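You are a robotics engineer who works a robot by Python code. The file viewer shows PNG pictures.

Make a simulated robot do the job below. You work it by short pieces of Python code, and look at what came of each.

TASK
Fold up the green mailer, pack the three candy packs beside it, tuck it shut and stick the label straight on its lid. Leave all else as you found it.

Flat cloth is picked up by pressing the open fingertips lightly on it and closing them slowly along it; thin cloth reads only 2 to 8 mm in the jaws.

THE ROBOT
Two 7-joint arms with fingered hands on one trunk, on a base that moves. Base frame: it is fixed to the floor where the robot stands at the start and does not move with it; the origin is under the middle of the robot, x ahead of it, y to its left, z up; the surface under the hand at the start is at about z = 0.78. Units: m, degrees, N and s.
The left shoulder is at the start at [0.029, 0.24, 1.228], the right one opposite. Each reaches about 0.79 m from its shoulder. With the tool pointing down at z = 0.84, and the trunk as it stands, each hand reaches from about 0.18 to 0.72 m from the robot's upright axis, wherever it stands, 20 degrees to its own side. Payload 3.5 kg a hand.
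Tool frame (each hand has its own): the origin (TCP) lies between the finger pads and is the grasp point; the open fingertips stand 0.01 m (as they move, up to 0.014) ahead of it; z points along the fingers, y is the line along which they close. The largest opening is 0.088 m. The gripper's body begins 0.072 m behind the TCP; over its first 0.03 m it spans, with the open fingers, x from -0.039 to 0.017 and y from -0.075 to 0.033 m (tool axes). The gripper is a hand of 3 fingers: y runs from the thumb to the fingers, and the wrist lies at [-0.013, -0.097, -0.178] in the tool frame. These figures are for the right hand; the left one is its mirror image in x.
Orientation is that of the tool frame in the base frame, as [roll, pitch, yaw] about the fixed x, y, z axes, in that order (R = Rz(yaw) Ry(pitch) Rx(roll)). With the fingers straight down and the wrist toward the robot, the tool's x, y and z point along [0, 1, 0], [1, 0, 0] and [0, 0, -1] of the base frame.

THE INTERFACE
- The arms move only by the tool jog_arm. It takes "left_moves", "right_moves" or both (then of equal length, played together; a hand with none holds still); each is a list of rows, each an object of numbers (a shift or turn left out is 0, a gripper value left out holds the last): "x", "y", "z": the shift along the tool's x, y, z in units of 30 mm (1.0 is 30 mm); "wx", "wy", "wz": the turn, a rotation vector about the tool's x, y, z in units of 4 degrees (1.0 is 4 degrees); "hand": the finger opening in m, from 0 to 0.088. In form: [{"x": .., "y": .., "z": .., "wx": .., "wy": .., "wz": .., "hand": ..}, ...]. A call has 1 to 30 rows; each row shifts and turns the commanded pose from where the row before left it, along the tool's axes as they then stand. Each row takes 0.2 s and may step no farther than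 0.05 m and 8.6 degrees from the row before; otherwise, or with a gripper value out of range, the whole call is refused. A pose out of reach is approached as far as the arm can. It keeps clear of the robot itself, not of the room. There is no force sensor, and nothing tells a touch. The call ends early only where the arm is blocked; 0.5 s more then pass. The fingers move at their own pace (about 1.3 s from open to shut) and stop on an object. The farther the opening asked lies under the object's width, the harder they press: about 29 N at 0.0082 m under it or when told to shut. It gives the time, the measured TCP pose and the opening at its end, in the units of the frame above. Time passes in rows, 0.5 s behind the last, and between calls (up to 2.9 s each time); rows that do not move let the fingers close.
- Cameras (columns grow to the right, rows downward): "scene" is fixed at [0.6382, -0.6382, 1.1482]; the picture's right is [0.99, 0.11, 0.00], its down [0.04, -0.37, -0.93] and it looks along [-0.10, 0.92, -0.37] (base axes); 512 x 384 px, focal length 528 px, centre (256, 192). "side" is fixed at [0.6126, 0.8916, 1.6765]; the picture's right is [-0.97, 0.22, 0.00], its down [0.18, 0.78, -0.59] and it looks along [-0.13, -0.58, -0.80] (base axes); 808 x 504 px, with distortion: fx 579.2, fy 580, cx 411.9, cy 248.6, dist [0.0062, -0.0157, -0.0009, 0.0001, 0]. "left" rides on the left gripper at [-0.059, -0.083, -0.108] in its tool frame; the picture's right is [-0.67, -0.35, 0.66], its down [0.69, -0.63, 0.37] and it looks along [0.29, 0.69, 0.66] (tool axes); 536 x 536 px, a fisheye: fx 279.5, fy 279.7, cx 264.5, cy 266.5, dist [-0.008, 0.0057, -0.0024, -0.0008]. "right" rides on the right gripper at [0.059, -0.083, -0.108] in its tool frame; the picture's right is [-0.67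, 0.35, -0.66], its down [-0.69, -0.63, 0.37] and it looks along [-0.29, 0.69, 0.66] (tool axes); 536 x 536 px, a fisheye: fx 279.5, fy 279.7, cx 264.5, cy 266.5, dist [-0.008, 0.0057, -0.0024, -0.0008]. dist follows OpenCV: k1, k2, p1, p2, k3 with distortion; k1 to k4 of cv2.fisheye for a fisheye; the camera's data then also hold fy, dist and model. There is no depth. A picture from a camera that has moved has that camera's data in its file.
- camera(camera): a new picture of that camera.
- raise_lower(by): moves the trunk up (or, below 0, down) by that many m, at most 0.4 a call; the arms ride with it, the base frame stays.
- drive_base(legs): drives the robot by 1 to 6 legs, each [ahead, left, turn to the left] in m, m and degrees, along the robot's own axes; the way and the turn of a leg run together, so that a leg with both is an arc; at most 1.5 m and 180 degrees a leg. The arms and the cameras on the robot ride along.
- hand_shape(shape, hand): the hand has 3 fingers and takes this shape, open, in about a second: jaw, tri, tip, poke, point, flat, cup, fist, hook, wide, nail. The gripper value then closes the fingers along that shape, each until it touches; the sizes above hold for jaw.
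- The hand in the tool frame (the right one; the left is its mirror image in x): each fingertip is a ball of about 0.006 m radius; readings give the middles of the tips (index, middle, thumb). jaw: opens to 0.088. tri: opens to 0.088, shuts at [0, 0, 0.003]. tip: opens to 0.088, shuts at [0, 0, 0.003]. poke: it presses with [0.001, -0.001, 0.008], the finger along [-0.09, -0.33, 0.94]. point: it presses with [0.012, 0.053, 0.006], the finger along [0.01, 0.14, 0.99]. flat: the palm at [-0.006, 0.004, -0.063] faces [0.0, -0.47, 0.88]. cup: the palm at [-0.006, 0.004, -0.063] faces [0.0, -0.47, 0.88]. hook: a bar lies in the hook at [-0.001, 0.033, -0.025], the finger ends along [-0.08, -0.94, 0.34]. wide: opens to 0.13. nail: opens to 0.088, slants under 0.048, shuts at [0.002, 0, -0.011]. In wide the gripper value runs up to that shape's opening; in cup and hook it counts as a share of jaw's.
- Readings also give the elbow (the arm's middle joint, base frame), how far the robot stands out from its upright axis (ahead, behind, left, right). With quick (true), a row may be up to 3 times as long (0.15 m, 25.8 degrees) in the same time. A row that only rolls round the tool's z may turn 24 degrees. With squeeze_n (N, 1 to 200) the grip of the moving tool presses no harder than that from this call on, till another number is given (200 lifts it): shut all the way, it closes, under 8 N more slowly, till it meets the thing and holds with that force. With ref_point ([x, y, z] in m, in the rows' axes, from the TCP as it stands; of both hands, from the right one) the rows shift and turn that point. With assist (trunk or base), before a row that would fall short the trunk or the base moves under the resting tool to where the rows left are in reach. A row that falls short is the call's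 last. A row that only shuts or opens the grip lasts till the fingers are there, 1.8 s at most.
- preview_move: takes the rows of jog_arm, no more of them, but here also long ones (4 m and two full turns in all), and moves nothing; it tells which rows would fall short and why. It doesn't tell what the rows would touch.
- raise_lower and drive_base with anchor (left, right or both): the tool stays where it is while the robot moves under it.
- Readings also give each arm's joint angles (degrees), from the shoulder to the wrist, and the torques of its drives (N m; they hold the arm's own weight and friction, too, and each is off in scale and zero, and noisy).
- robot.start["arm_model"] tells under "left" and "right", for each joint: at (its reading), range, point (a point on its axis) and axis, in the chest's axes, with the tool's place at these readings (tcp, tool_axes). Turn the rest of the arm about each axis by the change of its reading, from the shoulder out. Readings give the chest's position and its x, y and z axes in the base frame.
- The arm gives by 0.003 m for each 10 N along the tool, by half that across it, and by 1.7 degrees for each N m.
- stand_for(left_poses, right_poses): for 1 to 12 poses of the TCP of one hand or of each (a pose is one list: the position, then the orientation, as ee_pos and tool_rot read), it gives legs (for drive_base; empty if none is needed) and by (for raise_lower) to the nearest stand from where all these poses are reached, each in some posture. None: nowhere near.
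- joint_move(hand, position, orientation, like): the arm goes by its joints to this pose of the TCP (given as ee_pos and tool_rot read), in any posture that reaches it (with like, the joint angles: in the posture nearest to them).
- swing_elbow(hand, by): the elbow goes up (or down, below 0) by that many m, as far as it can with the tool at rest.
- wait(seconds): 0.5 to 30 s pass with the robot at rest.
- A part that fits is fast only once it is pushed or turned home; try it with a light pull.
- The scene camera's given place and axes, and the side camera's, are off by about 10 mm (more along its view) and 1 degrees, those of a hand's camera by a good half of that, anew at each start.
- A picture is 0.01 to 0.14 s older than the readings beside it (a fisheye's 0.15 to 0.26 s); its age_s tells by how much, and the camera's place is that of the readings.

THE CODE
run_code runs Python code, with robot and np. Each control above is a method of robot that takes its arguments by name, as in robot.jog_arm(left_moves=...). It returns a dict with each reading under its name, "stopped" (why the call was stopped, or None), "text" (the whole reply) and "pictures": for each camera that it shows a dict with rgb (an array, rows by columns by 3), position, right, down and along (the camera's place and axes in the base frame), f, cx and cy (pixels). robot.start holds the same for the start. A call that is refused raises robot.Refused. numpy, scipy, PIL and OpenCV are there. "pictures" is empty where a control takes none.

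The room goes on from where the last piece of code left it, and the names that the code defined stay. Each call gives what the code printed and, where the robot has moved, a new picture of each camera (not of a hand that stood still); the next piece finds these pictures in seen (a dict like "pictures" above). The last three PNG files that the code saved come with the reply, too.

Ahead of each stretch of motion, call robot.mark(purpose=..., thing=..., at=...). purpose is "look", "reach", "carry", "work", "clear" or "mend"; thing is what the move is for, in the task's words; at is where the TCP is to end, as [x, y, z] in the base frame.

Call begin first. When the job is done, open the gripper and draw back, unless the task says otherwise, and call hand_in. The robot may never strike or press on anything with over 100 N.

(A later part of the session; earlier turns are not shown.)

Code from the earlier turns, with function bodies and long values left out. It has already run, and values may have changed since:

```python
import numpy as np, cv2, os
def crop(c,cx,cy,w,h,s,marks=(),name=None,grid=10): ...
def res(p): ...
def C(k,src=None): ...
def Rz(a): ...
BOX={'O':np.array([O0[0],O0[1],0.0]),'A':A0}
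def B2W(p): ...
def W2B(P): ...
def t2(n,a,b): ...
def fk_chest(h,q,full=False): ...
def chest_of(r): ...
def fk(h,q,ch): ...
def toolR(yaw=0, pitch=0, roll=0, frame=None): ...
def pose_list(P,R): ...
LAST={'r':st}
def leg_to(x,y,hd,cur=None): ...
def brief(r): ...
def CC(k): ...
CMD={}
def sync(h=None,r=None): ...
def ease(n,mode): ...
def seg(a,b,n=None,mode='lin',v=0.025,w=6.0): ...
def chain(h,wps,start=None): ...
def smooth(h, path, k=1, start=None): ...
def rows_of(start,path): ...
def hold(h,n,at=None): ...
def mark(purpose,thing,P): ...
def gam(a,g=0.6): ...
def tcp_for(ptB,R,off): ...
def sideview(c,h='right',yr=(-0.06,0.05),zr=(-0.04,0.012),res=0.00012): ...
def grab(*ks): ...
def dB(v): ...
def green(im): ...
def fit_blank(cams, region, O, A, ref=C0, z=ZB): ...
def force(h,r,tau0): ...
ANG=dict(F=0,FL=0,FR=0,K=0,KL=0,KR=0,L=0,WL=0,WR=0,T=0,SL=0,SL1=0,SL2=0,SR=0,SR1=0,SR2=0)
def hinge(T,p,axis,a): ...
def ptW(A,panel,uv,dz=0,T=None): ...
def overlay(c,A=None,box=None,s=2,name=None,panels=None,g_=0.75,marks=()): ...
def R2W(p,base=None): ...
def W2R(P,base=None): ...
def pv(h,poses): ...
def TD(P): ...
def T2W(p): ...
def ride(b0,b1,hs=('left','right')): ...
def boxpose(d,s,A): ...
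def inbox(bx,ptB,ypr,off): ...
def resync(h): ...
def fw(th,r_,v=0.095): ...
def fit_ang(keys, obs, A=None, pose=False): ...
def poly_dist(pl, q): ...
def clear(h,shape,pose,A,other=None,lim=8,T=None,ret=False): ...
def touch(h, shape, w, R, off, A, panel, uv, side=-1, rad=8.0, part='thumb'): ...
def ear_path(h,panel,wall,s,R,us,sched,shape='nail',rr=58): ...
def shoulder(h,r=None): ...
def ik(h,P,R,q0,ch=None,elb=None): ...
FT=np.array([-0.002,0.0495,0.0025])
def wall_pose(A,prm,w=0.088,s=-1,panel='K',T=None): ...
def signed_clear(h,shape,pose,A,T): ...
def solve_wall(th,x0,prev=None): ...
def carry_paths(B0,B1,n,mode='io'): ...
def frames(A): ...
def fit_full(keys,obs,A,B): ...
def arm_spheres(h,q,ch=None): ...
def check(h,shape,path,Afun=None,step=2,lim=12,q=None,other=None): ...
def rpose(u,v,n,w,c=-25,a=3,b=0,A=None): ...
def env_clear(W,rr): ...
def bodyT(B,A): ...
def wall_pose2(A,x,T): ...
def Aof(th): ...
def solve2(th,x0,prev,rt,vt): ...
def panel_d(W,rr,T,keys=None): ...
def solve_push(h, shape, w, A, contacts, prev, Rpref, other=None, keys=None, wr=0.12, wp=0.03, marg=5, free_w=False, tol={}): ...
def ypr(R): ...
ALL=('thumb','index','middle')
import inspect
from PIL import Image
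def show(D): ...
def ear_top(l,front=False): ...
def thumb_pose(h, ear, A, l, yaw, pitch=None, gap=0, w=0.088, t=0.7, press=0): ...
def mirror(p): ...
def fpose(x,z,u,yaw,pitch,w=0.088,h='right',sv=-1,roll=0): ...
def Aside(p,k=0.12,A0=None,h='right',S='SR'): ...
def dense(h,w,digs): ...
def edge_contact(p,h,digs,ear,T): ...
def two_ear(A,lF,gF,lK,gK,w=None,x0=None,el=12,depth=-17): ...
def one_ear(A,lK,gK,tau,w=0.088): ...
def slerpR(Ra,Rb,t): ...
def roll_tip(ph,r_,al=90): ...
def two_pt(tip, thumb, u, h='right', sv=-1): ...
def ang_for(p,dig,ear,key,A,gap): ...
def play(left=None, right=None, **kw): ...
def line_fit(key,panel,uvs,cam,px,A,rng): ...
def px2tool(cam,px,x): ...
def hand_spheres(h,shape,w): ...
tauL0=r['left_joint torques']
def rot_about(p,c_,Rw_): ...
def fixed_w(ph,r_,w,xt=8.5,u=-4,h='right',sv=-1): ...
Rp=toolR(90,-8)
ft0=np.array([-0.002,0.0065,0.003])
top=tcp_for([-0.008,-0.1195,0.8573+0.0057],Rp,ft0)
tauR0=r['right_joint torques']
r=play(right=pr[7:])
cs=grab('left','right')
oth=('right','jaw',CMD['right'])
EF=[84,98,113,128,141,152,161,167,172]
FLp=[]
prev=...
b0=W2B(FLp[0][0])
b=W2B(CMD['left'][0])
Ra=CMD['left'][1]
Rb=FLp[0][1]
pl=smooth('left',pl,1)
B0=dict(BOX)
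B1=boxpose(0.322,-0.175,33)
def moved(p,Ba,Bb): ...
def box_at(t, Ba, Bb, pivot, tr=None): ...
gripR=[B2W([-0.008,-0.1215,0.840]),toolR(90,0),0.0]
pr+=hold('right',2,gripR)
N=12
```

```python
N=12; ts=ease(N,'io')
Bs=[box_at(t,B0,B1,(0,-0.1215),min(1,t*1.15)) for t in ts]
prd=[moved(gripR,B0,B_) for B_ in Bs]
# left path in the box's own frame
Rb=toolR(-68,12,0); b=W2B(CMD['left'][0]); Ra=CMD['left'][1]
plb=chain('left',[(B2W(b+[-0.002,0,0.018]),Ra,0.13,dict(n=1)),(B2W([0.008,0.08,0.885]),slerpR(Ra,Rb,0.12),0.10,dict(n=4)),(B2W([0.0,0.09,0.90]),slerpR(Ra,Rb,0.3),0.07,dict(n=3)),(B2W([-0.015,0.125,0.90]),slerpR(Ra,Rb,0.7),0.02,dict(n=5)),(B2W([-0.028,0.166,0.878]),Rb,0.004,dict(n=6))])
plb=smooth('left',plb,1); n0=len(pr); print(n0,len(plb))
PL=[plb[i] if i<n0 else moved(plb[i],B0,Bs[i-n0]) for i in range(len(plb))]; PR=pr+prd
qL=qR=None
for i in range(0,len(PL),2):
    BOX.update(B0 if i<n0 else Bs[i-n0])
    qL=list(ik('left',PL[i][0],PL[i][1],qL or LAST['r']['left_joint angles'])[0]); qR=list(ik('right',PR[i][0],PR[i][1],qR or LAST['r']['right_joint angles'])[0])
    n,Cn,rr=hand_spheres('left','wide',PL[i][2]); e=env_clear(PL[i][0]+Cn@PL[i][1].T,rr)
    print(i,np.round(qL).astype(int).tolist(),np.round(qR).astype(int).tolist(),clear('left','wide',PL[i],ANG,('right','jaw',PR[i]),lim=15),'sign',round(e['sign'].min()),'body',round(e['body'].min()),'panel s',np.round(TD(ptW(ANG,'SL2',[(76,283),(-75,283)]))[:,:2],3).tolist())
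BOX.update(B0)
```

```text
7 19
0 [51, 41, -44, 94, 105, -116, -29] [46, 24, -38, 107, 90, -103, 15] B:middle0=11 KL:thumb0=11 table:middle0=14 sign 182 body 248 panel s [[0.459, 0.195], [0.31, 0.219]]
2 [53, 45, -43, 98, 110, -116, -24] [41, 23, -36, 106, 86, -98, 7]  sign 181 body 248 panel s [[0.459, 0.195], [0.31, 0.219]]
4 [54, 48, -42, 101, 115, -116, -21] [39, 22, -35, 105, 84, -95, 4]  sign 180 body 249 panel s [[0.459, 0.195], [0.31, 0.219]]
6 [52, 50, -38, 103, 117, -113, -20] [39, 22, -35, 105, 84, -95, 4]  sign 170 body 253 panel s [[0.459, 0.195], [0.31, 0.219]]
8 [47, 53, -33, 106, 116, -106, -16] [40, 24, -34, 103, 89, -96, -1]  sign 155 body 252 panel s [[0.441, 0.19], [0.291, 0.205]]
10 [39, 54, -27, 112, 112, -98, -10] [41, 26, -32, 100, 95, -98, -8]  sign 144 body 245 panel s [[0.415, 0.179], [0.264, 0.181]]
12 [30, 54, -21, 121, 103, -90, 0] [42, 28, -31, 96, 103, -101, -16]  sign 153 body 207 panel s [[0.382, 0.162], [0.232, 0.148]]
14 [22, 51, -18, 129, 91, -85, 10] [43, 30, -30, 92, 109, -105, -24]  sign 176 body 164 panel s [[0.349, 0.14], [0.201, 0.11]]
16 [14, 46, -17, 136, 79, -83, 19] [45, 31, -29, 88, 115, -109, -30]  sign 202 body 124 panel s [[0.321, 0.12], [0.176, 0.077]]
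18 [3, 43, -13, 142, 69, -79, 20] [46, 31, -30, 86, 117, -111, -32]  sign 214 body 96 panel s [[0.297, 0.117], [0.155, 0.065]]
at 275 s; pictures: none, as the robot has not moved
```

```python
Bm=box_at(0,B0,B1,(0,-0.1215),1.0); print(TD(Bm['O']),Bm['A'])
N=8; ts=ease(N,'io'); Bs=[box_at(0,B0,B1,(0,-0.1215),t) for t in ts]
prd=[moved(gripR,B0,B_) for B_ in Bs]
Rb=toolR(-70,16,0)
plb=chain('left',[(B2W(b+[-0.002,0,0.018]),Ra,0.13,dict(n=1)),(B2W([0.008,0.08,0.885]),slerpR(Ra,Rb,0.2),0.085,dict(n=4)),(B2W([-0.005,0.10,0.90]),slerpR(Ra,Rb,0.5),0.045,dict(n=4)),(B2W([-0.028,0.164,0.878]),Rb,0.004,dict(n=6))])
plb=smooth('left',plb,1); n0=len(pr); print(n0,len(plb))
PL=[plb[i] if i<n0 else moved(plb[i],B0,Bs[i-n0]) for i in range(len(plb))]; PR=pr+prd
qL=qR=None
for i in range(0,len(PL),2):
    BOX.update(B0 if i<n0 else Bs[i-n0])
    qL=list(ik('left',PL[i][0],PL[i][1],qL or LAST['r']['left_joint angles'])[0]); qR=list(ik('right',PR[i][0],PR[i][1],qR or LAST['r']['right_joint angles'])[0])
    n,Cn,rr=hand_spheres('left','wide',PL[i][2]); e=env_clear(PL[i][0]+Cn@PL[i][1].T,rr)
    print(i,np.round(qL).astype(int).tolist(),np.round(qR).astype(int).tolist(),clear('left','wide',PL[i],ANG,('right','jaw',PR[i]),lim=15),'sign',round(e['sign'].min()),'body',round(e['body'].min()))
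BOX.update(B0)
print([round(p[2],3) for p in PR])
```

```text
[ 0.3827 -0.1692  0.    ] 3.9433939365711583
7 15
0 [51, 41, -44, 94, 105, -116, -29] [46, 24, -38, 107, 90, -103, 15] B:middle0=12 KL:thumb0=10 table:middle0=15 sign 182 body 248
2 [52, 45, -42, 98, 110, -115, -25] [41, 23, -36, 106, 86, -98, 7]  sign 177 body 251
4 [52, 48, -39, 101, 115, -113, -22] [39, 22, -35, 105, 84, -95, 4]  sign 172 body 253
6 [48, 51, -33, 102, 118, -109, -23] [39, 22, -35, 105, 84, -95, 4]  sign 148 body 258
8 [45, 50, -29, 101, 119, -104, -23] [39, 24, -34, 104, 87, -95, 1]  sign 130 body 268
10 [41, 48, -24, 99, 118, -98, -25] [38, 27, -31, 103, 90, -95, -3]  sign 111 body 280
12 [37, 45, -20, 96, 117, -92, -27] [38, 30, -28, 101, 94, -96, -7]  sign 93 body 275
14 [32, 43, -15, 95, 117, -87, -29] [38, 32, -26, 99, 96, -96, -10]  sign 70 body 270
[np.float64(0.016), np.float64(0.028), np.float64(0.028), np.float64(0.028), np.float64(0.0), 0.0, 0.0, 0.0, 0.0, 0.0, 0.0, 0.0, 0.0, 0.0, 0.0]
at 275 s; pictures: none, as the robot has not moved
```

```python
mark('reach','right side wall of the green mailer',gripR[0])
r=play(left=PL[:n0],right=PR[:n0],squeeze_n=30,quiet=True); print(r['right_gripper_width'],r['left_gripper_width'])
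mark('carry','green mailer',PR[-1][0])
r=play(left=PL[n0:],right=PR[n0:]); tauR0=r['right_joint torques']; tauL0=r['left_joint torques']
BOX.update(Bm); print(r['left_fingertips'])
cs=grab('scene','side','left','right')
overlay(cs['scene'],s=3,box=(0,20,330,384),name='a.png')
overlay(cs['side'],s=4,name='b.png',box=(280,0,540,260),g_=0.6)
overlay(cs['left'],s=2,name='c.png',panels=['SR','SR2','F','K','KL','FL','SL'],g_=0.6)
```

```text
0.0026 0.0662
t 279.3 stopped None base [-0.0577, -0.2051, 12.7]
  left B [0.0307 0.0755 0.8786] [164.3, 0.1, 24.0] w 0.007 wide q [31.9, 44.0, -15.7, 96.2, 116.6, -86.2, -28.6] elb [-0.283   0.2745  0.9665]
  right B [ 0.051  -0.2086  0.8385] [-179.8, 0.0, -175.9] w 0.0021 jaw q [37.4, 32.1, -26.4, 100.6, 96.3, -96.5, -8.9] elb [-0.1297 -0.5062  0.9441]
  err left [0.4 0.5 0.6] [ 0.3 -0.1 -0.1] tipsB [[0.0287, 0.0671, 0.8775], [0.0433, 0.0691, 0.8787], [0.0282, 0.0809, 0.8739]]
  err right [ 0.7  1.8 -1.5] [ 0.2 -0.  -0.2] tipsB [[0.0462, -0.2028, 0.8358], [0.0623, -0.2016, 0.8366], [0.0532, -0.2176, 0.8361]]
[[-0.0048, 0.0067, 0.003], [0.0096, 0.01, 0.0027], [-0.0005, -0.0069, 0.0029]]
at 279 s; pictures: scene, right, left, side, a.png, b.png, c.png
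```

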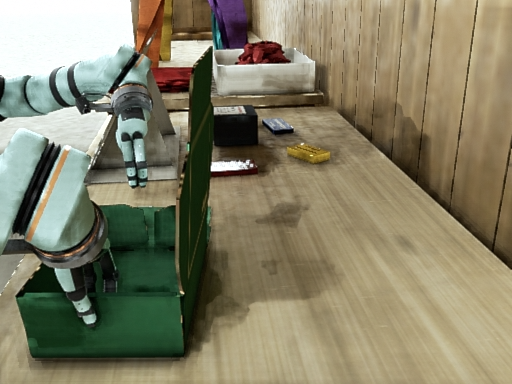

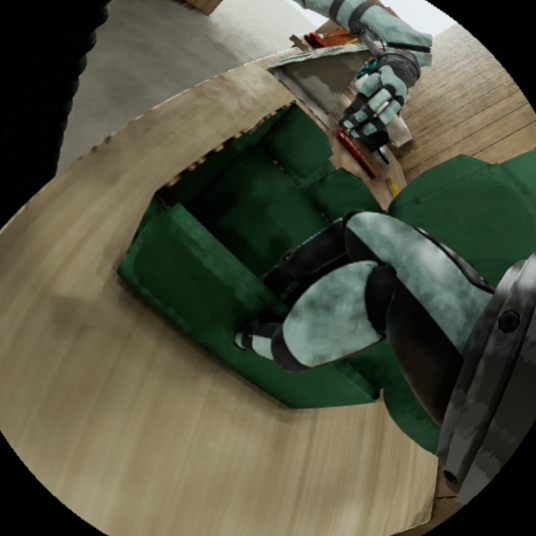

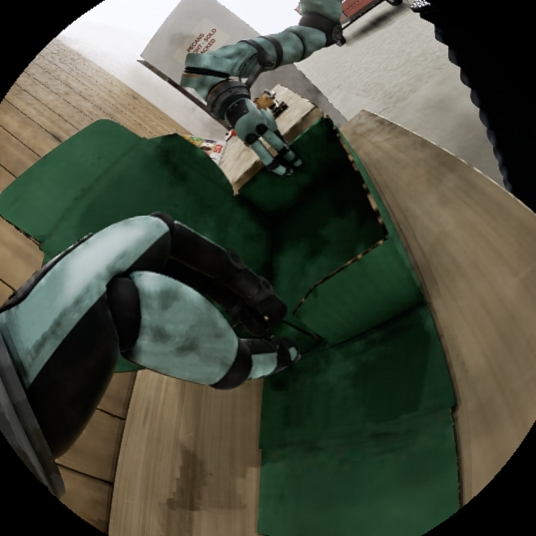

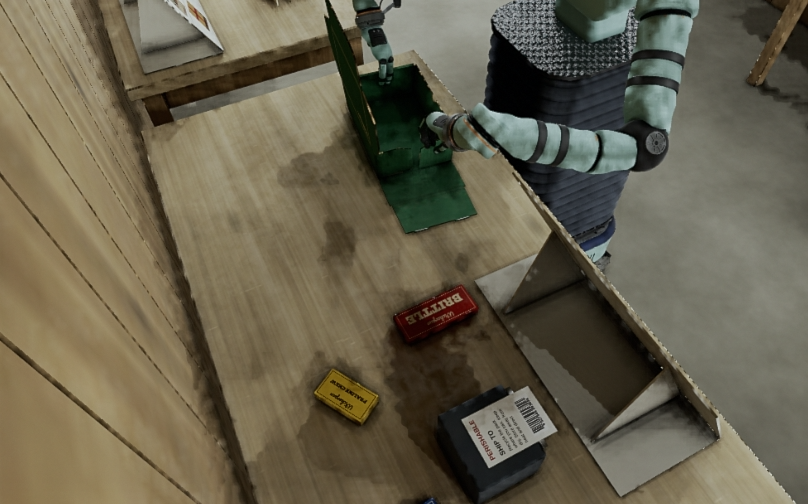

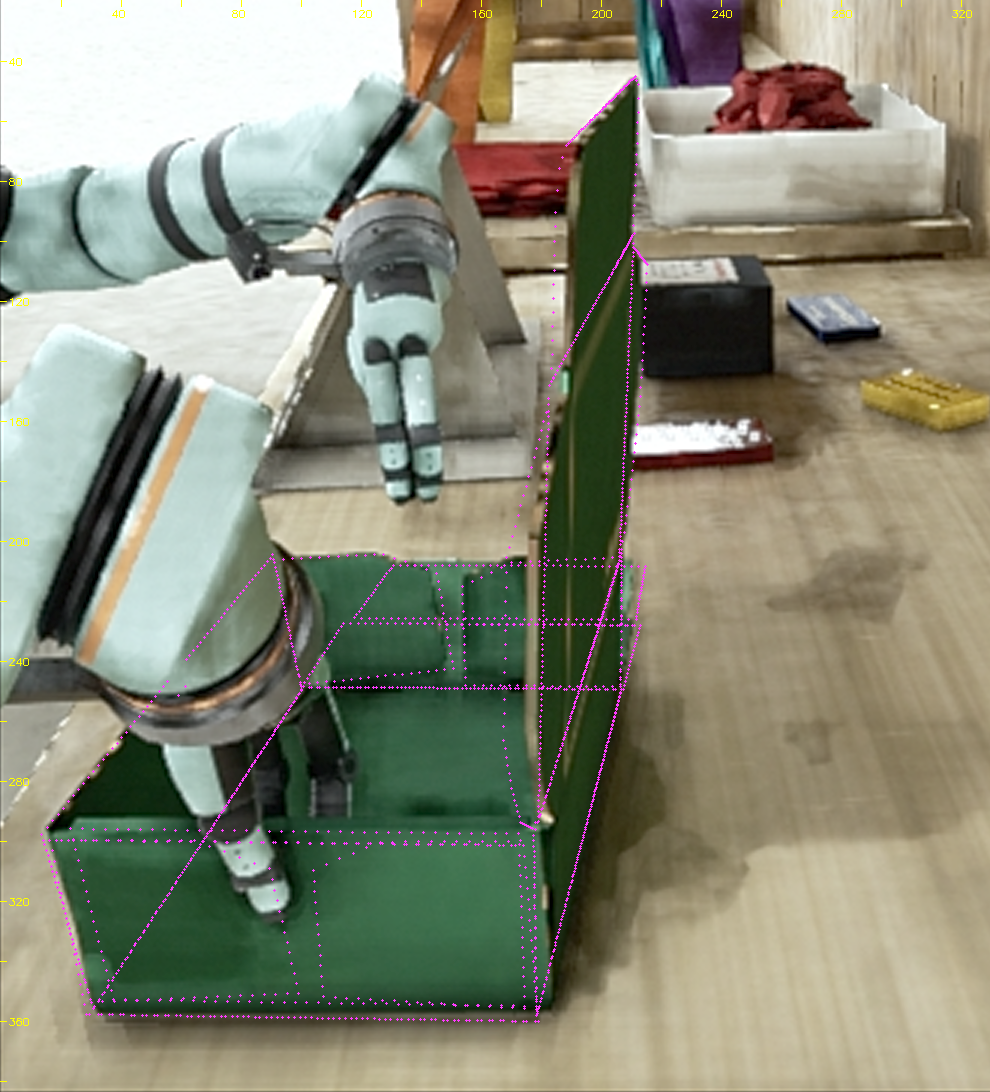

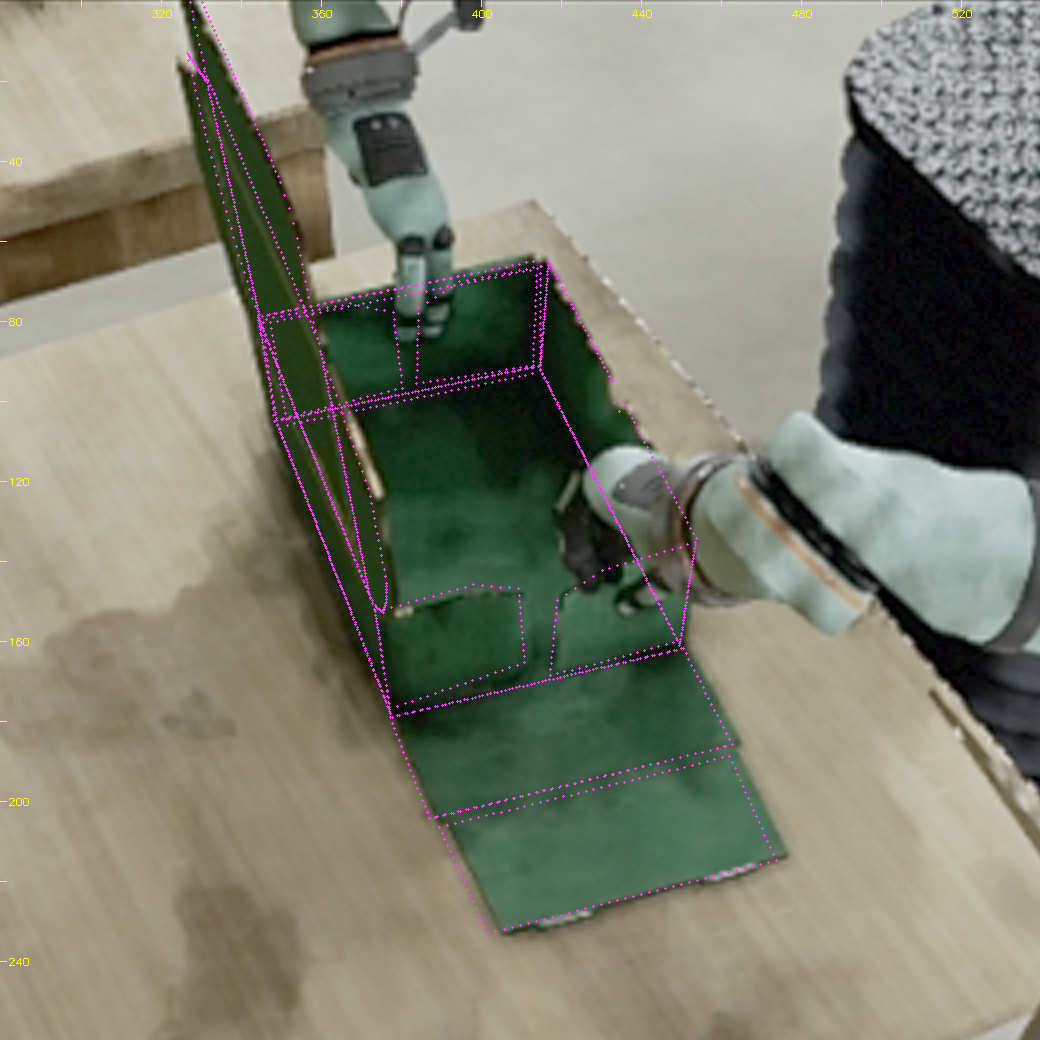

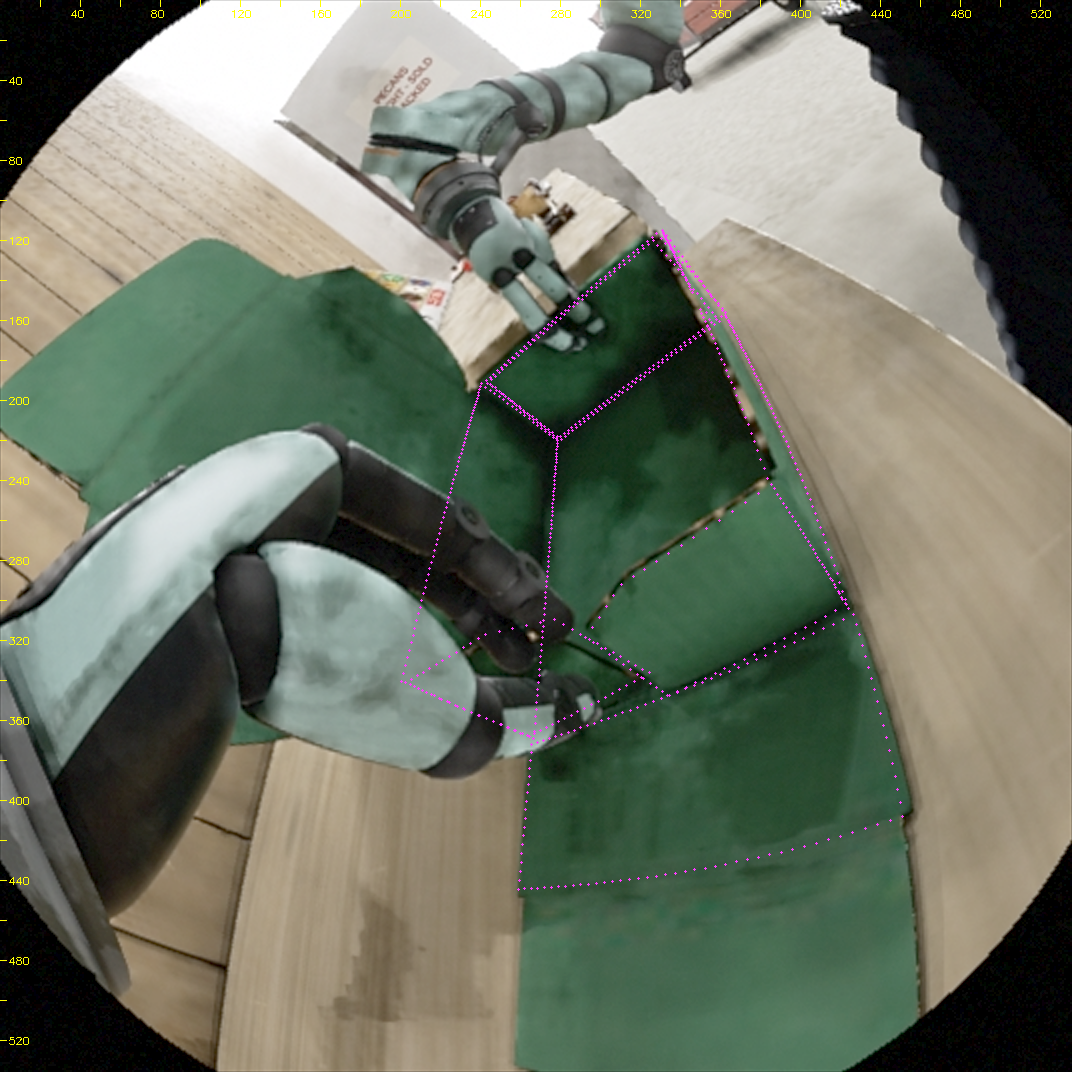

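```python
c,sd,cl,cr=cs['scene'],cs['side'],cs['left'],cs['right']
obs=[(c,'B',(82,-126),(182,356.5)),(c,'B',(-82,-126),(31,357)),(sd,'SL2',(76,279),(404.5,233.5)),(sd,'SL2',(-75,279),(477,213.5)),(sd,'SL',(-82,199),(464.5,185.5)),(sd,'SL',(82,199),(389,205)),(cl,'SL',(-82,199),(456,406)),(cl,'SL',(82,199),(259,447)),(cl,'F',(-155.5,122),(387,235)),(cl,'FL',(-137,199),(294,313)),(cl,'FL',(-84,199),(333,347)),(cr,'B',(-82,-126),(118,272)),(cr,'B',(82,-126),(292,408)),(cl,'F',(-155.5,-122),(328,115)),(c,'T',(385,92),(211,47))]
A,Bn=fit_full(['F','FL','L'],obs,ANG,BOX); print(W2B(Bn['O'])); BOX.update(Bn); ANG.update(A)
oth=('right','jaw',CMD['right'])
EF=[85,99,114,129,142,153,162,168,172]
FLp=[]; prev=[B2W([-0.028,0.15,0.833]),toolR(-70,16,0),0.004]
for e in EF:
    A=dict(ANG,FL=e); f_=min(1,(e-85)/70); Rp_=toolR(-70-14*f_,16+6*f_,0)
    p=solve_push('left','jaw',0.004,A,[(ALL,'FL',(-(81+47),122+60),-1)],prev,Rp_,other=oth,keys=['FL','F','KL','SL','B','WL'],wp=0.2,tol={'F':4})
    FLp.append(p); prev=p
    print(e,np.round(W2B(p[0]),4),ypr(p[1]),clear('left','jaw',p,A,oth,lim=12))
b0=W2B(FLp[0][0]); pl=chain('left',[(B2W(b0+[0,0.010,0.004]),FLp[0][1],0.004,dict(n=2))])
check('left','wide',pl+FLp,lambda i:dict(ANG,FL=85 if i<len(pl) else EF[i-len(pl)]),step=2,lim=15,other=oth)
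```

```text
{'F': 84.301, 'FL': 85.355, 'L': -1.857} [ 0.3852 -0.168   0.    ] 5.4 [ 2.5  1.9  2.   1.7 -0.1  0.1 -1.3  0.3 -0.8 -0.3 -0.2  0.1 -0.9 -0.9  1.6  0.8  0.8  0.3 -0.9  1.5  0.  -1.6 -0.9  0.3 -3.9 -3.4  0.6  1.3  0.2
 -2.6]
[0.0023 0.0015 0.    ]
85 [-0.0301  0.1502  0.8368] [-70, 17, 0] FL:index1=0
99 [-0.0257  0.1345  0.8373] [-72, 18, -1] FL:index1=0
114 [-0.0258  0.1171  0.8368] [-75, 18, 0] FL:index0=-0
129 [-0.0302  0.1008  0.8363] [-78, 20, 0] FL:index0=-0
142 [-0.0376  0.088   0.8355] [-80, 21, 0] FL:index0=-0
153 [-0.0463  0.0788  0.8346] [-83, 22, 0] FL:index0=0
162 [-0.0549  0.0726  0.8337] [-84, 22, 0] FL:index0=0
168 [-0.0613  0.0693  0.833 ] [-84, 22, 0] F:thumb1=11 FL:index0=0
172 [-0.0657  0.0676  0.8326] [-84, 22, 0] F:thumb1=6 FL:index0=0
0 [30, 42, -15, 95, 115, -85, -31]   
2 [28, 39, -16, 94, 111, -82, -33]  FL:index1=0 
4 [31, 36, -19, 92, 112, -84, -35]  FL:index0=-0 
6 [32, 33, -21, 92, 115, -86, -38]  FL:index0=-0 
8 [30, 33, -22, 94, 116, -86, -39]  FL:index0=0 
10 [29, 33, -22, 97, 115, -86, -38]  F:thumb1=6 FL:index0=0 
10 [29, 33, -22, 97, 115, -86, -38]  F:thumb1=6 FL:index0=0
at 279 s; pictures: none, as the robot has not moved
```

```python
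pressR=[CMD['right'][0]+[0,0,-0.004],CMD['right'][1],0.0]; gripR_now=list(CMD['right'])
back=[FLp[5],FLp[3],FLp[2],FLp[1]]
up=[[B2W(W2B(FLp[1][0])+[0.002,0.016,0.010]),FLp[0][1],0.004]]
mark('work','left front ear of the green mailer',FLp[-1][0])
r=play(left=pl+FLp+[FLp[-1]],right=[pressR],quiet=True); print(force('left',r,tauL0),force('right',r,tauR0))
cs=grab('left'); overlay(cs['left'],dict(ANG,FL=172),s=2,name='a.png',panels=['F','FL','SL'],g_=0.6)
mark('clear','left front ear of the green mailer',up[0][0])
r=play(left=back+up)
cs=grab('scene','side','left'); overlay(cs['left'],dict(ANG,FL=95),s=2,name='b.png',panels=['F','FL','KL','SL'],g_=0.6)
overlay(cs['side'],dict(ANG,FL=95),s=4,name='c.png',box=(280,0,540,260),g_=0.6)
```

```text
[1.5575 3.4058 2.0696] [1.2709 1.2291 3.7252]
t 283.5 stopped None base [-0.0577, -0.2051, 12.7]
  left B [-0.0232  0.1533  0.8455] [163.3, 0.7, 25.5] w 0.0036 wide q [29.9, 39.5, -15.6, 93.4, 112.4, -84.2, -31.5] elb [-0.3377  0.3525  0.9475]
  right B [-0.0126 -0.122   0.8345] [-179.8, 0.1, -175.9] w 0.0026 jaw q [37.2, 31.8, -26.4, 100.4, 95.8, -96.1, -9.4] elb [-0.2049 -0.4135  0.9427]
  err left [ 0.5  2.7 -1.8] [ 0.2 -0.3 -0.1] tipsB [[-0.025, 0.1444, 0.8446], [-0.0115, 0.1486, 0.8437], [-0.0257, 0.1605, 0.8405]]
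at 284 s; pictures: scene, right, left, side, a.png, b.png, c.png
```

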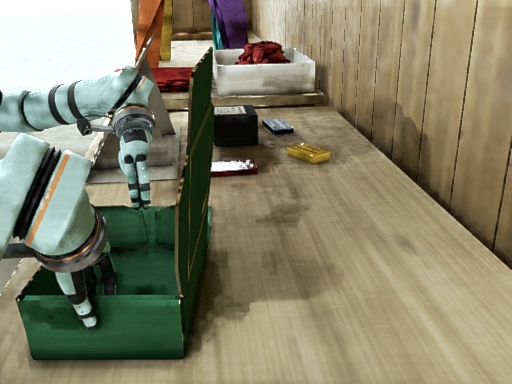

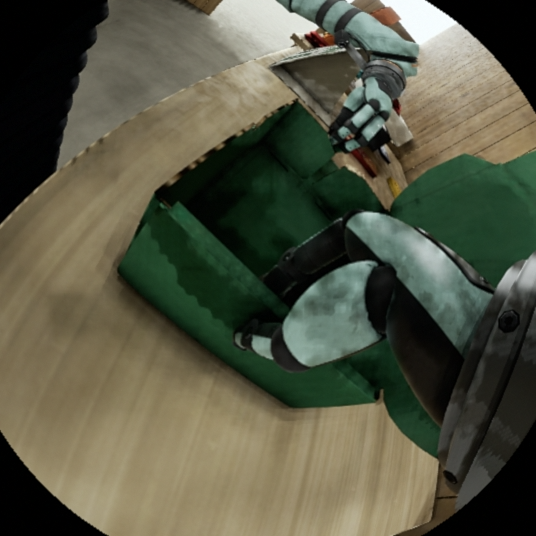

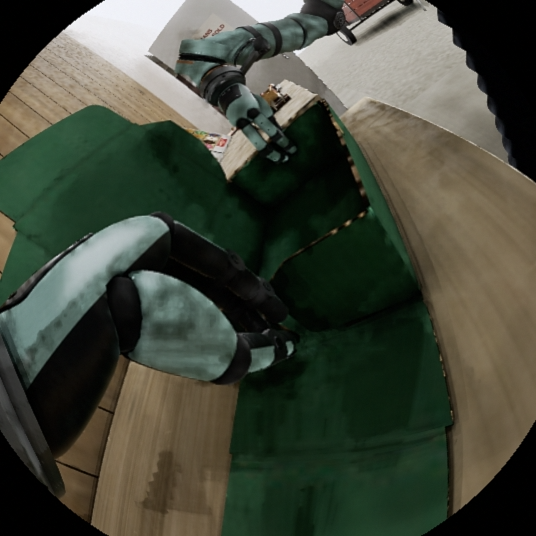

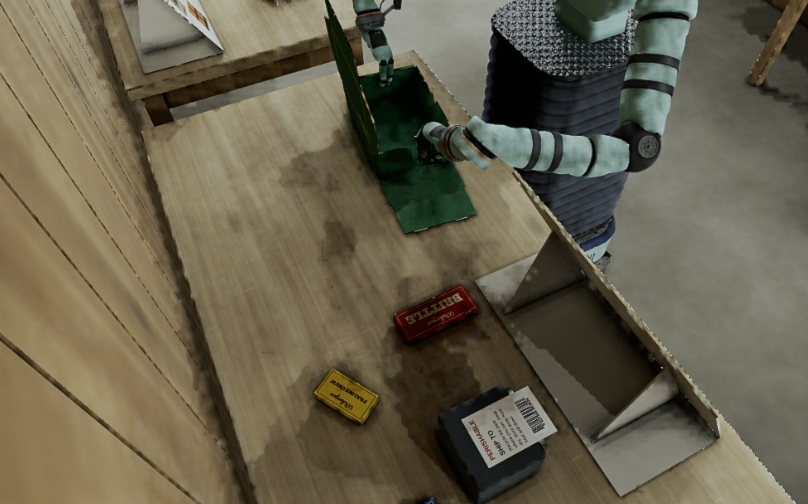

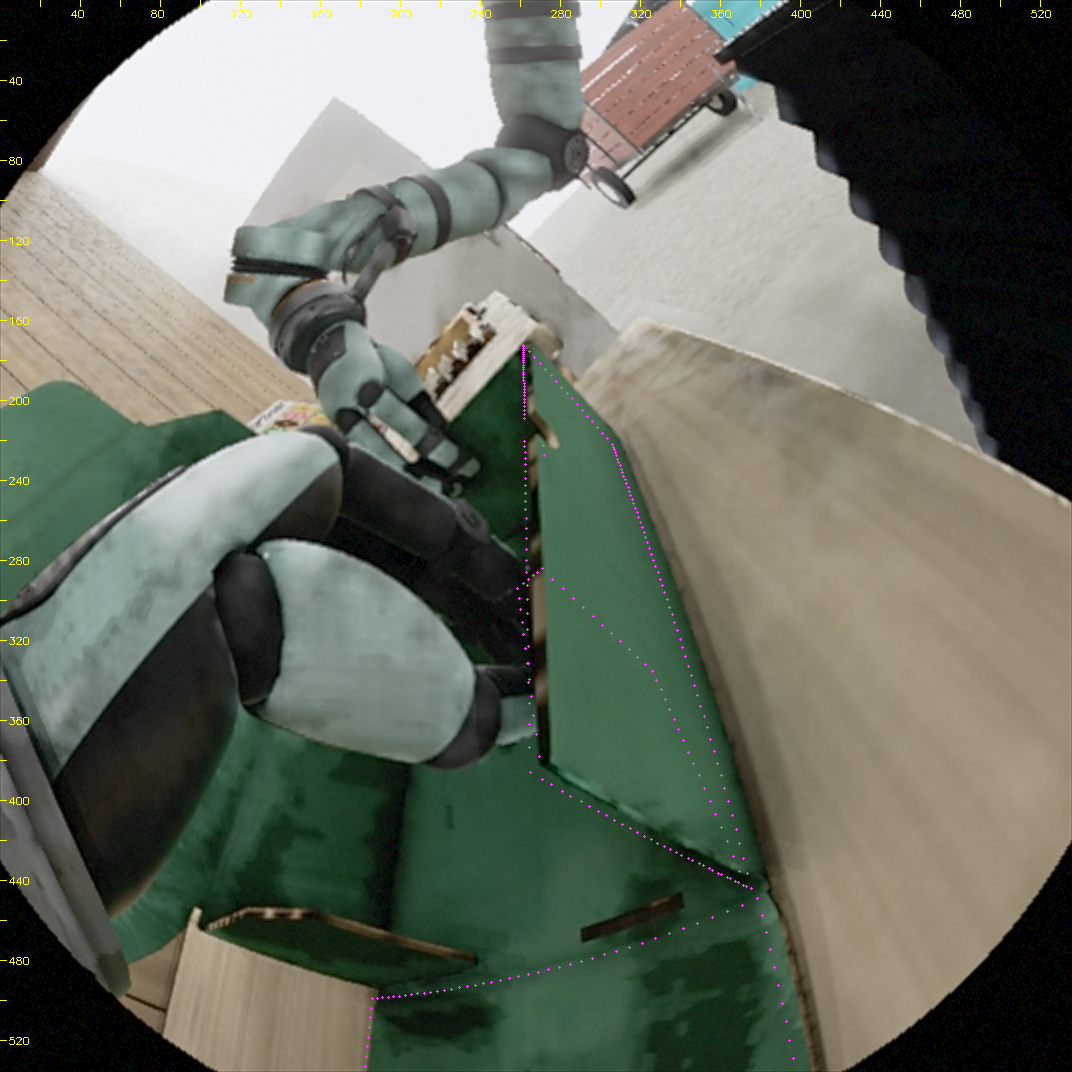

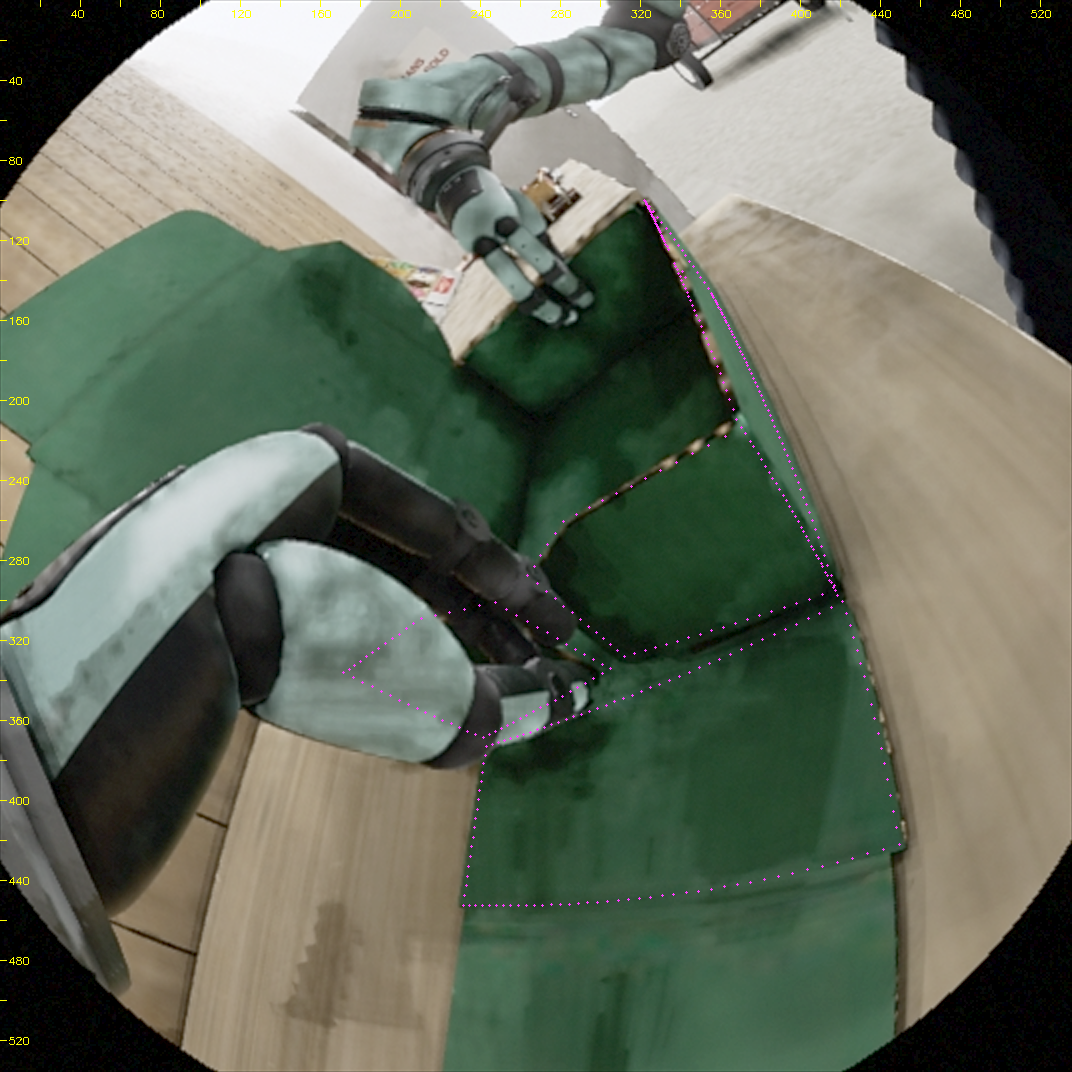

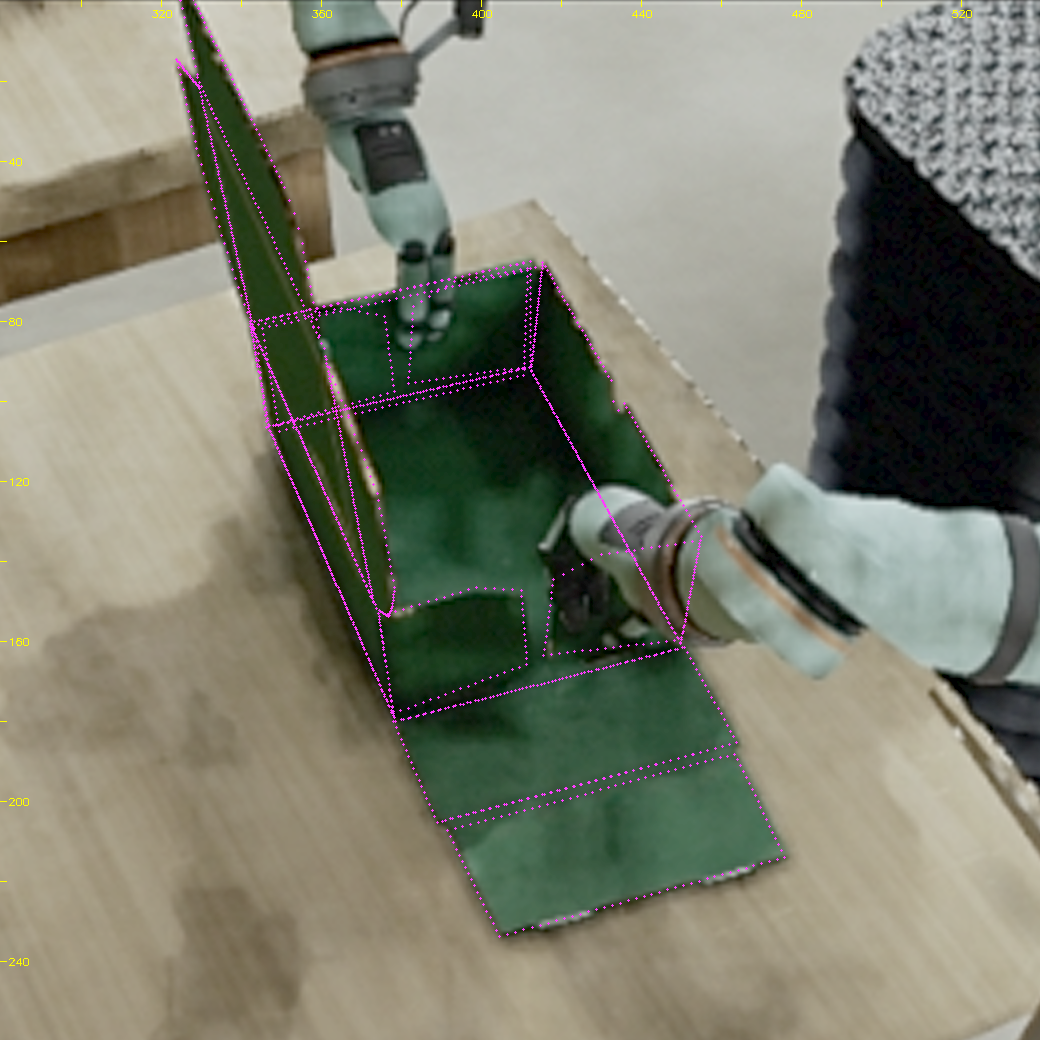

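```python
ANG.update(FL=94)
B0=dict(BOX); pv_=W2B(CMD['right'][0])[:2]
pw=TD(CMD['right'][0]); B1={'A':33.0}; B1['O']=np.r_[(CMD['right'][0]-Rz(33.0)@np.r_[pv_,0])[:2],0]; print(TD(B1['O']))
N=12; ts=ease(N,'io'); Bs=[box_at(t,B0,B1,pv_) for t in ts]
PR=[moved(CMD['right'],B0,B_) for B_ in Bs]
def fl(x,z,u,yaw,pitch,w=0.088): return fpose(x,z,u,yaw,pitch,w,'left',1)
plb=chain('left',[(B2W([-0.045,0.195,0.872]),toolR(-62,23),0.03,dict(n=3)),(*fl(120,88,-75,-48,32,0.07),dict(n=4)),(*fl(138,30,-103,-38,35),dict(n=5))])
plb=smooth('left',plb,1)
PL=[moved(p,B0,B_) for p,B_ in zip(plb,Bs)]
qL=qR=None
for i in range(0,len(PL)):
    BOX.update(Bs[i])
    qL=list(ik('left',PL[i][0],PL[i][1],qL or LAST['r']['left_joint angles'])[0]); qR=list(ik('right',PR[i][0],PR[i][1],qR or LAST['r']['right_joint angles'])[0])
    n,Cn,rr=hand_spheres('left','wide',PL[i][2]); e=env_clear(PL[i][0]+Cn@PL[i][1].T,rr)
    print(i,np.round(qL).astype(int).tolist(),np.round(qR).astype(int).tolist(),clear('left','wide',PL[i],ANG,('right','jaw',PR[i]),lim=20),'sign',round(e['sign'].min()),'body',round(e['body'].min()))
BOX.update(B0)
```

```text
[ 0.3264 -0.168   0.    ]
0 [24, 41, -12, 99, 111, -81, -31] [37, 32, -26, 100, 97, -96, -11]  sign 63 body 246
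1 [18, 42, -7, 105, 110, -78, -29] [38, 32, -27, 99, 98, -97, -12]  sign 55 body 235
2 [11, 43, -2, 111, 108, -74, -28] [38, 32, -27, 98, 100, -98, -14]  sign 60 body 220
3 [2, 41, 3, 117, 105, -70, -28] [39, 32, -27, 97, 102, -99, -16]  sign 80 body 200
4 [-9, 37, 9, 123, 102, -66, -30] [40, 32, -27, 95, 104, -101, -19]  sign 98 body 179
5 [-19, 31, 13, 128, 100, -63, -34] [41, 31, -28, 94, 106, -102, -21]  sign 122 body 158
6 [-27, 24, 16, 132, 99, -59, -40] [42, 31, -28, 93, 108, -103, -23]  sign 152 body 138
7 [-35, 17, 16, 135, 98, -56, -46] [43, 31, -29, 92, 110, -105, -25]  sign 177 body 118
8 [-41, 10, 14, 135, 98, -54, -54] [43, 31, -29, 90, 112, -106, -27]  sign 197 body 98
9 [-47, 3, 12, 135, 99, -52, -63] [44, 31, -29, 89, 113, -108, -28]  sign 210 body 80
10 [-51, -3, 10, 133, 103, -51, -73] [45, 31, -30, 88, 114, -109, -30]  sign 218 body 63
11 [-55, -8, 10, 131, 107, -52, -82] [45, 31, -30, 88, 115, -109, -31]  sign 225 body 49
at 284 s; pictures: none, as the robot has not moved
```

```python
B1=boxpose(0.315,-0.168,33.0)
Bs=[box_at(t,B0,B1,pv_) for t in ts]; PR=[moved(CMD['right'],B0,B_) for B_ in Bs]
YE=-56
plb=chain('left',[(B2W([-0.04,0.20,0.87]),toolR(-66,23),0.03,dict(n=3)),(*fl(128,84,-55,-60,31,0.07),dict(n=4)),(*fl(176,22,-62,YE,34),dict(n=5))])
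plb=smooth('left',plb,1)
PL=[moved(p,B0,B_) for p,B_ in zip(plb,Bs)]
qL=qR=None
for i in range(0,len(PL)):
    BOX.update(Bs[i])
    qL=list(ik('left',PL[i][0],PL[i][1],qL or LAST['r']['left_joint angles'])[0]); qR=list(ik('right',PR[i][0],PR[i][1],qR or LAST['r']['right_joint angles'])[0])
    n,Cn,rr=hand_spheres('left','wide',PL[i][2]); e=env_clear(PL[i][0]+Cn@PL[i][1].T,rr)
    print(i,np.round(qL).astype(int).tolist(),np.round(qR).astype(int).tolist(),clear('left','wide',PL[i],ANG,('right','jaw',PR[i]),lim=20),'sign',round(e['sign'].min()),'body',round(e['body'].min()))
def left_raise():
    ent=chain('left',[(*fl(178,-2,-60,YE,34),dict(n=1)),(*fl(147,-28,-45,YE,35),dict(n=3))],start=fl(176,22,-62,YE,34))
    up=[]
    for a in [-5,2,9,16,24,32,40,48,56,64,72,79,85]:
        Rr=np.interp(a,[-10,2,20,45,85],[149,145,140,137,137]); f_=np.interp(a,[0,20,80],[0,0.12,1])
        up.append(fl(Rr*np.cos(np.radians(a)),Rr*np.sin(np.radians(a)),-45+41*f_,YE+(-90-YE)*f_,np.interp(a,[0,40,90],[35,35,32])))
    return ent,up
ent,upL=left_raise()
AsL=[Aside(p,0.1,h='left',S='SL') for p in ent+upL]; print([a['SL'] for a in AsL])
check('left','wide',ent+upL,lambda i:AsL[i],step=1,lim=22,q=qL)
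print(np.round(TD([p[0]+p[1]@FT for p in ent])[:,0],3))
BOX.update(B0)
```

```text
0 [25, 41, -12, 98, 113, -82, -32] [37, 32, -26, 100, 97, -96, -11]  sign 60 body 251
1 [20, 43, -8, 102, 114, -80, -32] [38, 32, -27, 99, 98, -97, -12]  sign 47 body 245
2 [13, 44, -3, 107, 114, -78, -32] [38, 32, -27, 98, 100, -98, -14]  sign 44 body 236
3 [5, 43, 2, 111, 114, -75, -33] [39, 32, -27, 98, 102, -99, -16]  sign 55 body 224
4 [-3, 41, 8, 116, 114, -73, -36] [39, 32, -27, 97, 104, -100, -18]  sign 71 body 212
5 [-12, 37, 13, 119, 114, -71, -40] [40, 32, -28, 96, 106, -102, -20]  sign 85 body 201
6 [-20, 33, 17, 122, 115, -70, -45] [41, 32, -28, 95, 108, -103, -22]  sign 108 body 190
7 [-26, 28, 19, 124, 115, -69, -49] [42, 32, -29, 94, 110, -105, -24]  sign 131 body 179
8 [-31, 23, 20, 125, 115, -68, -54] [42, 32, -29, 93, 111, -106, -26]  sign 149 body 170
9 [-35, 18, 21, 124, 116, -68, -60] [43, 32, -30, 92, 113, -107, -27]  sign 163 body 164
10 [-38, 14, 21, 123, 118, -68, -65] [43, 32, -30, 91, 114, -108, -28]  sign 174 body 160
11 [-40, 11, 22, 121, 121, -69, -70] [44, 32, -30, 91, 115, -109, -29]  sign 174 body 158
[np.float64(0.0), np.float64(0.0), np.float64(0.0), np.float64(0.0), np.float64(4.0), np.float64(10.0), np.float64(16.0), np.float64(21.0), np.float64(27.0), np.float64(34.0), np.float64(40.0), np.float64(47.0), np.float64(54.0), np.float64(61.0), np.float64(69.0), np.float64(75.0), np.float64(81.0)]
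0 [-38, 10, 22, 115, 121, -70, -74]  SL2:index0=15 
1 [-37, 9, 21, 114, 120, -70, -75]  SL2:index0=8 
2 [-35, 7, 20, 113, 118, -69, -76]  SL2:index0=5 
3 [-33, 6, 19, 111, 117, -69, -77]  SL2:index1=0 
4 [-35, 7, 19, 114, 116, -68, -74]  SL2:index1=-1 
5 [-36, 8, 19, 118, 115, -68, -71]  SL2:index1=-1 
6 [-36, 10, 19, 121, 115, -67, -67]  SL2:index1=-0 
7 [-36, 12, 18, 124, 114, -67, -64]  SL2:index1=-1 
8 [-34, 15, 18, 126, 114, -68, -59]  SL2:index1=-3 
9 [-32, 20, 18, 128, 115, -69, -55]  SL2:index1=-1 
10 [-29, 24, 17, 129, 116, -70, -51]  SL2:index1=-1 
11 [-25, 28, 16, 129, 116, -71, -47]  SL2:index0=-1 
12 [-21, 32, 14, 129, 117, -72, -43]  SL2:index0=-2 
13 [-16, 35, 12, 129, 117, -73, -40]  SL2:index0=-2 
14 [-10, 37, 9, 127, 118, -74, -37]  SL2:middle0=-0 
15 [-5, 39, 6, 125, 118, -76, -35]  SL2:middle0=-2 
16 [-3, 38, 3, 126, 116, -75, -33]  SL2:middle0=-1 
16 [-3, 38, 3, 126, 116, -75, -33]  SL2:middle0=-1 
[0.153 0.161 0.169 0.177]
at 284 s; pictures: none, as the robot has not moved
```

```python
mark('carry','green mailer',PR[-1][0])
r=play(left=PL,right=PR); tauL0=r['left_joint torques']
BOX.update(B1)
cs=grab('scene','side','left','right')
overlay(cs['scene'],s=3,box=(0,20,330,384),name='a.png')
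overlay(cs['side'],s=4,name='b.png',box=(300,0,560,260),g_=0.6)
overlay(cs['left'],s=2,name='c.png',panels=['F','K','KL','FL','SL','SL2'],g_=0.6)
```

```text
t 287.0 stopped None base [-0.0577, -0.2051, 12.7]
  left B [-0.3019  0.2482  0.7781] [146.3, -0.2, 67.0] w 0.0816 wide q [-41.0, 12.7, 20.6, 121.0, 120.5, -66.4, -71.2] elb [-0.6846  0.1949  0.9457]
  right B [-0.0246 -0.123   0.8348] [-179.8, -0.2, -148.6] w 0.0028 jaw q [44.1, 32.0, -31.1, 91.0, 115.0, -108.1, -29.2] elb [-0.1778 -0.4009  0.961 ]
  err left [ 0.2  0.8 -0.1] [0.3 0.2 0.1] tipsB [[-0.269, 0.224, 0.8016], [-0.2596, 0.236, 0.8033], [-0.3382, 0.2672, 0.7497]]
  err right [ 0.2  1.2 -1.2] [0.2 0.2 0.1] tipsB [[-0.0317, -0.1175, 0.8322], [-0.0191, -0.1149, 0.8316], [-0.0235, -0.1325, 0.8332]]
at 289 s; pictures: scene, right, left, side, a.png, b.png, c.png
```

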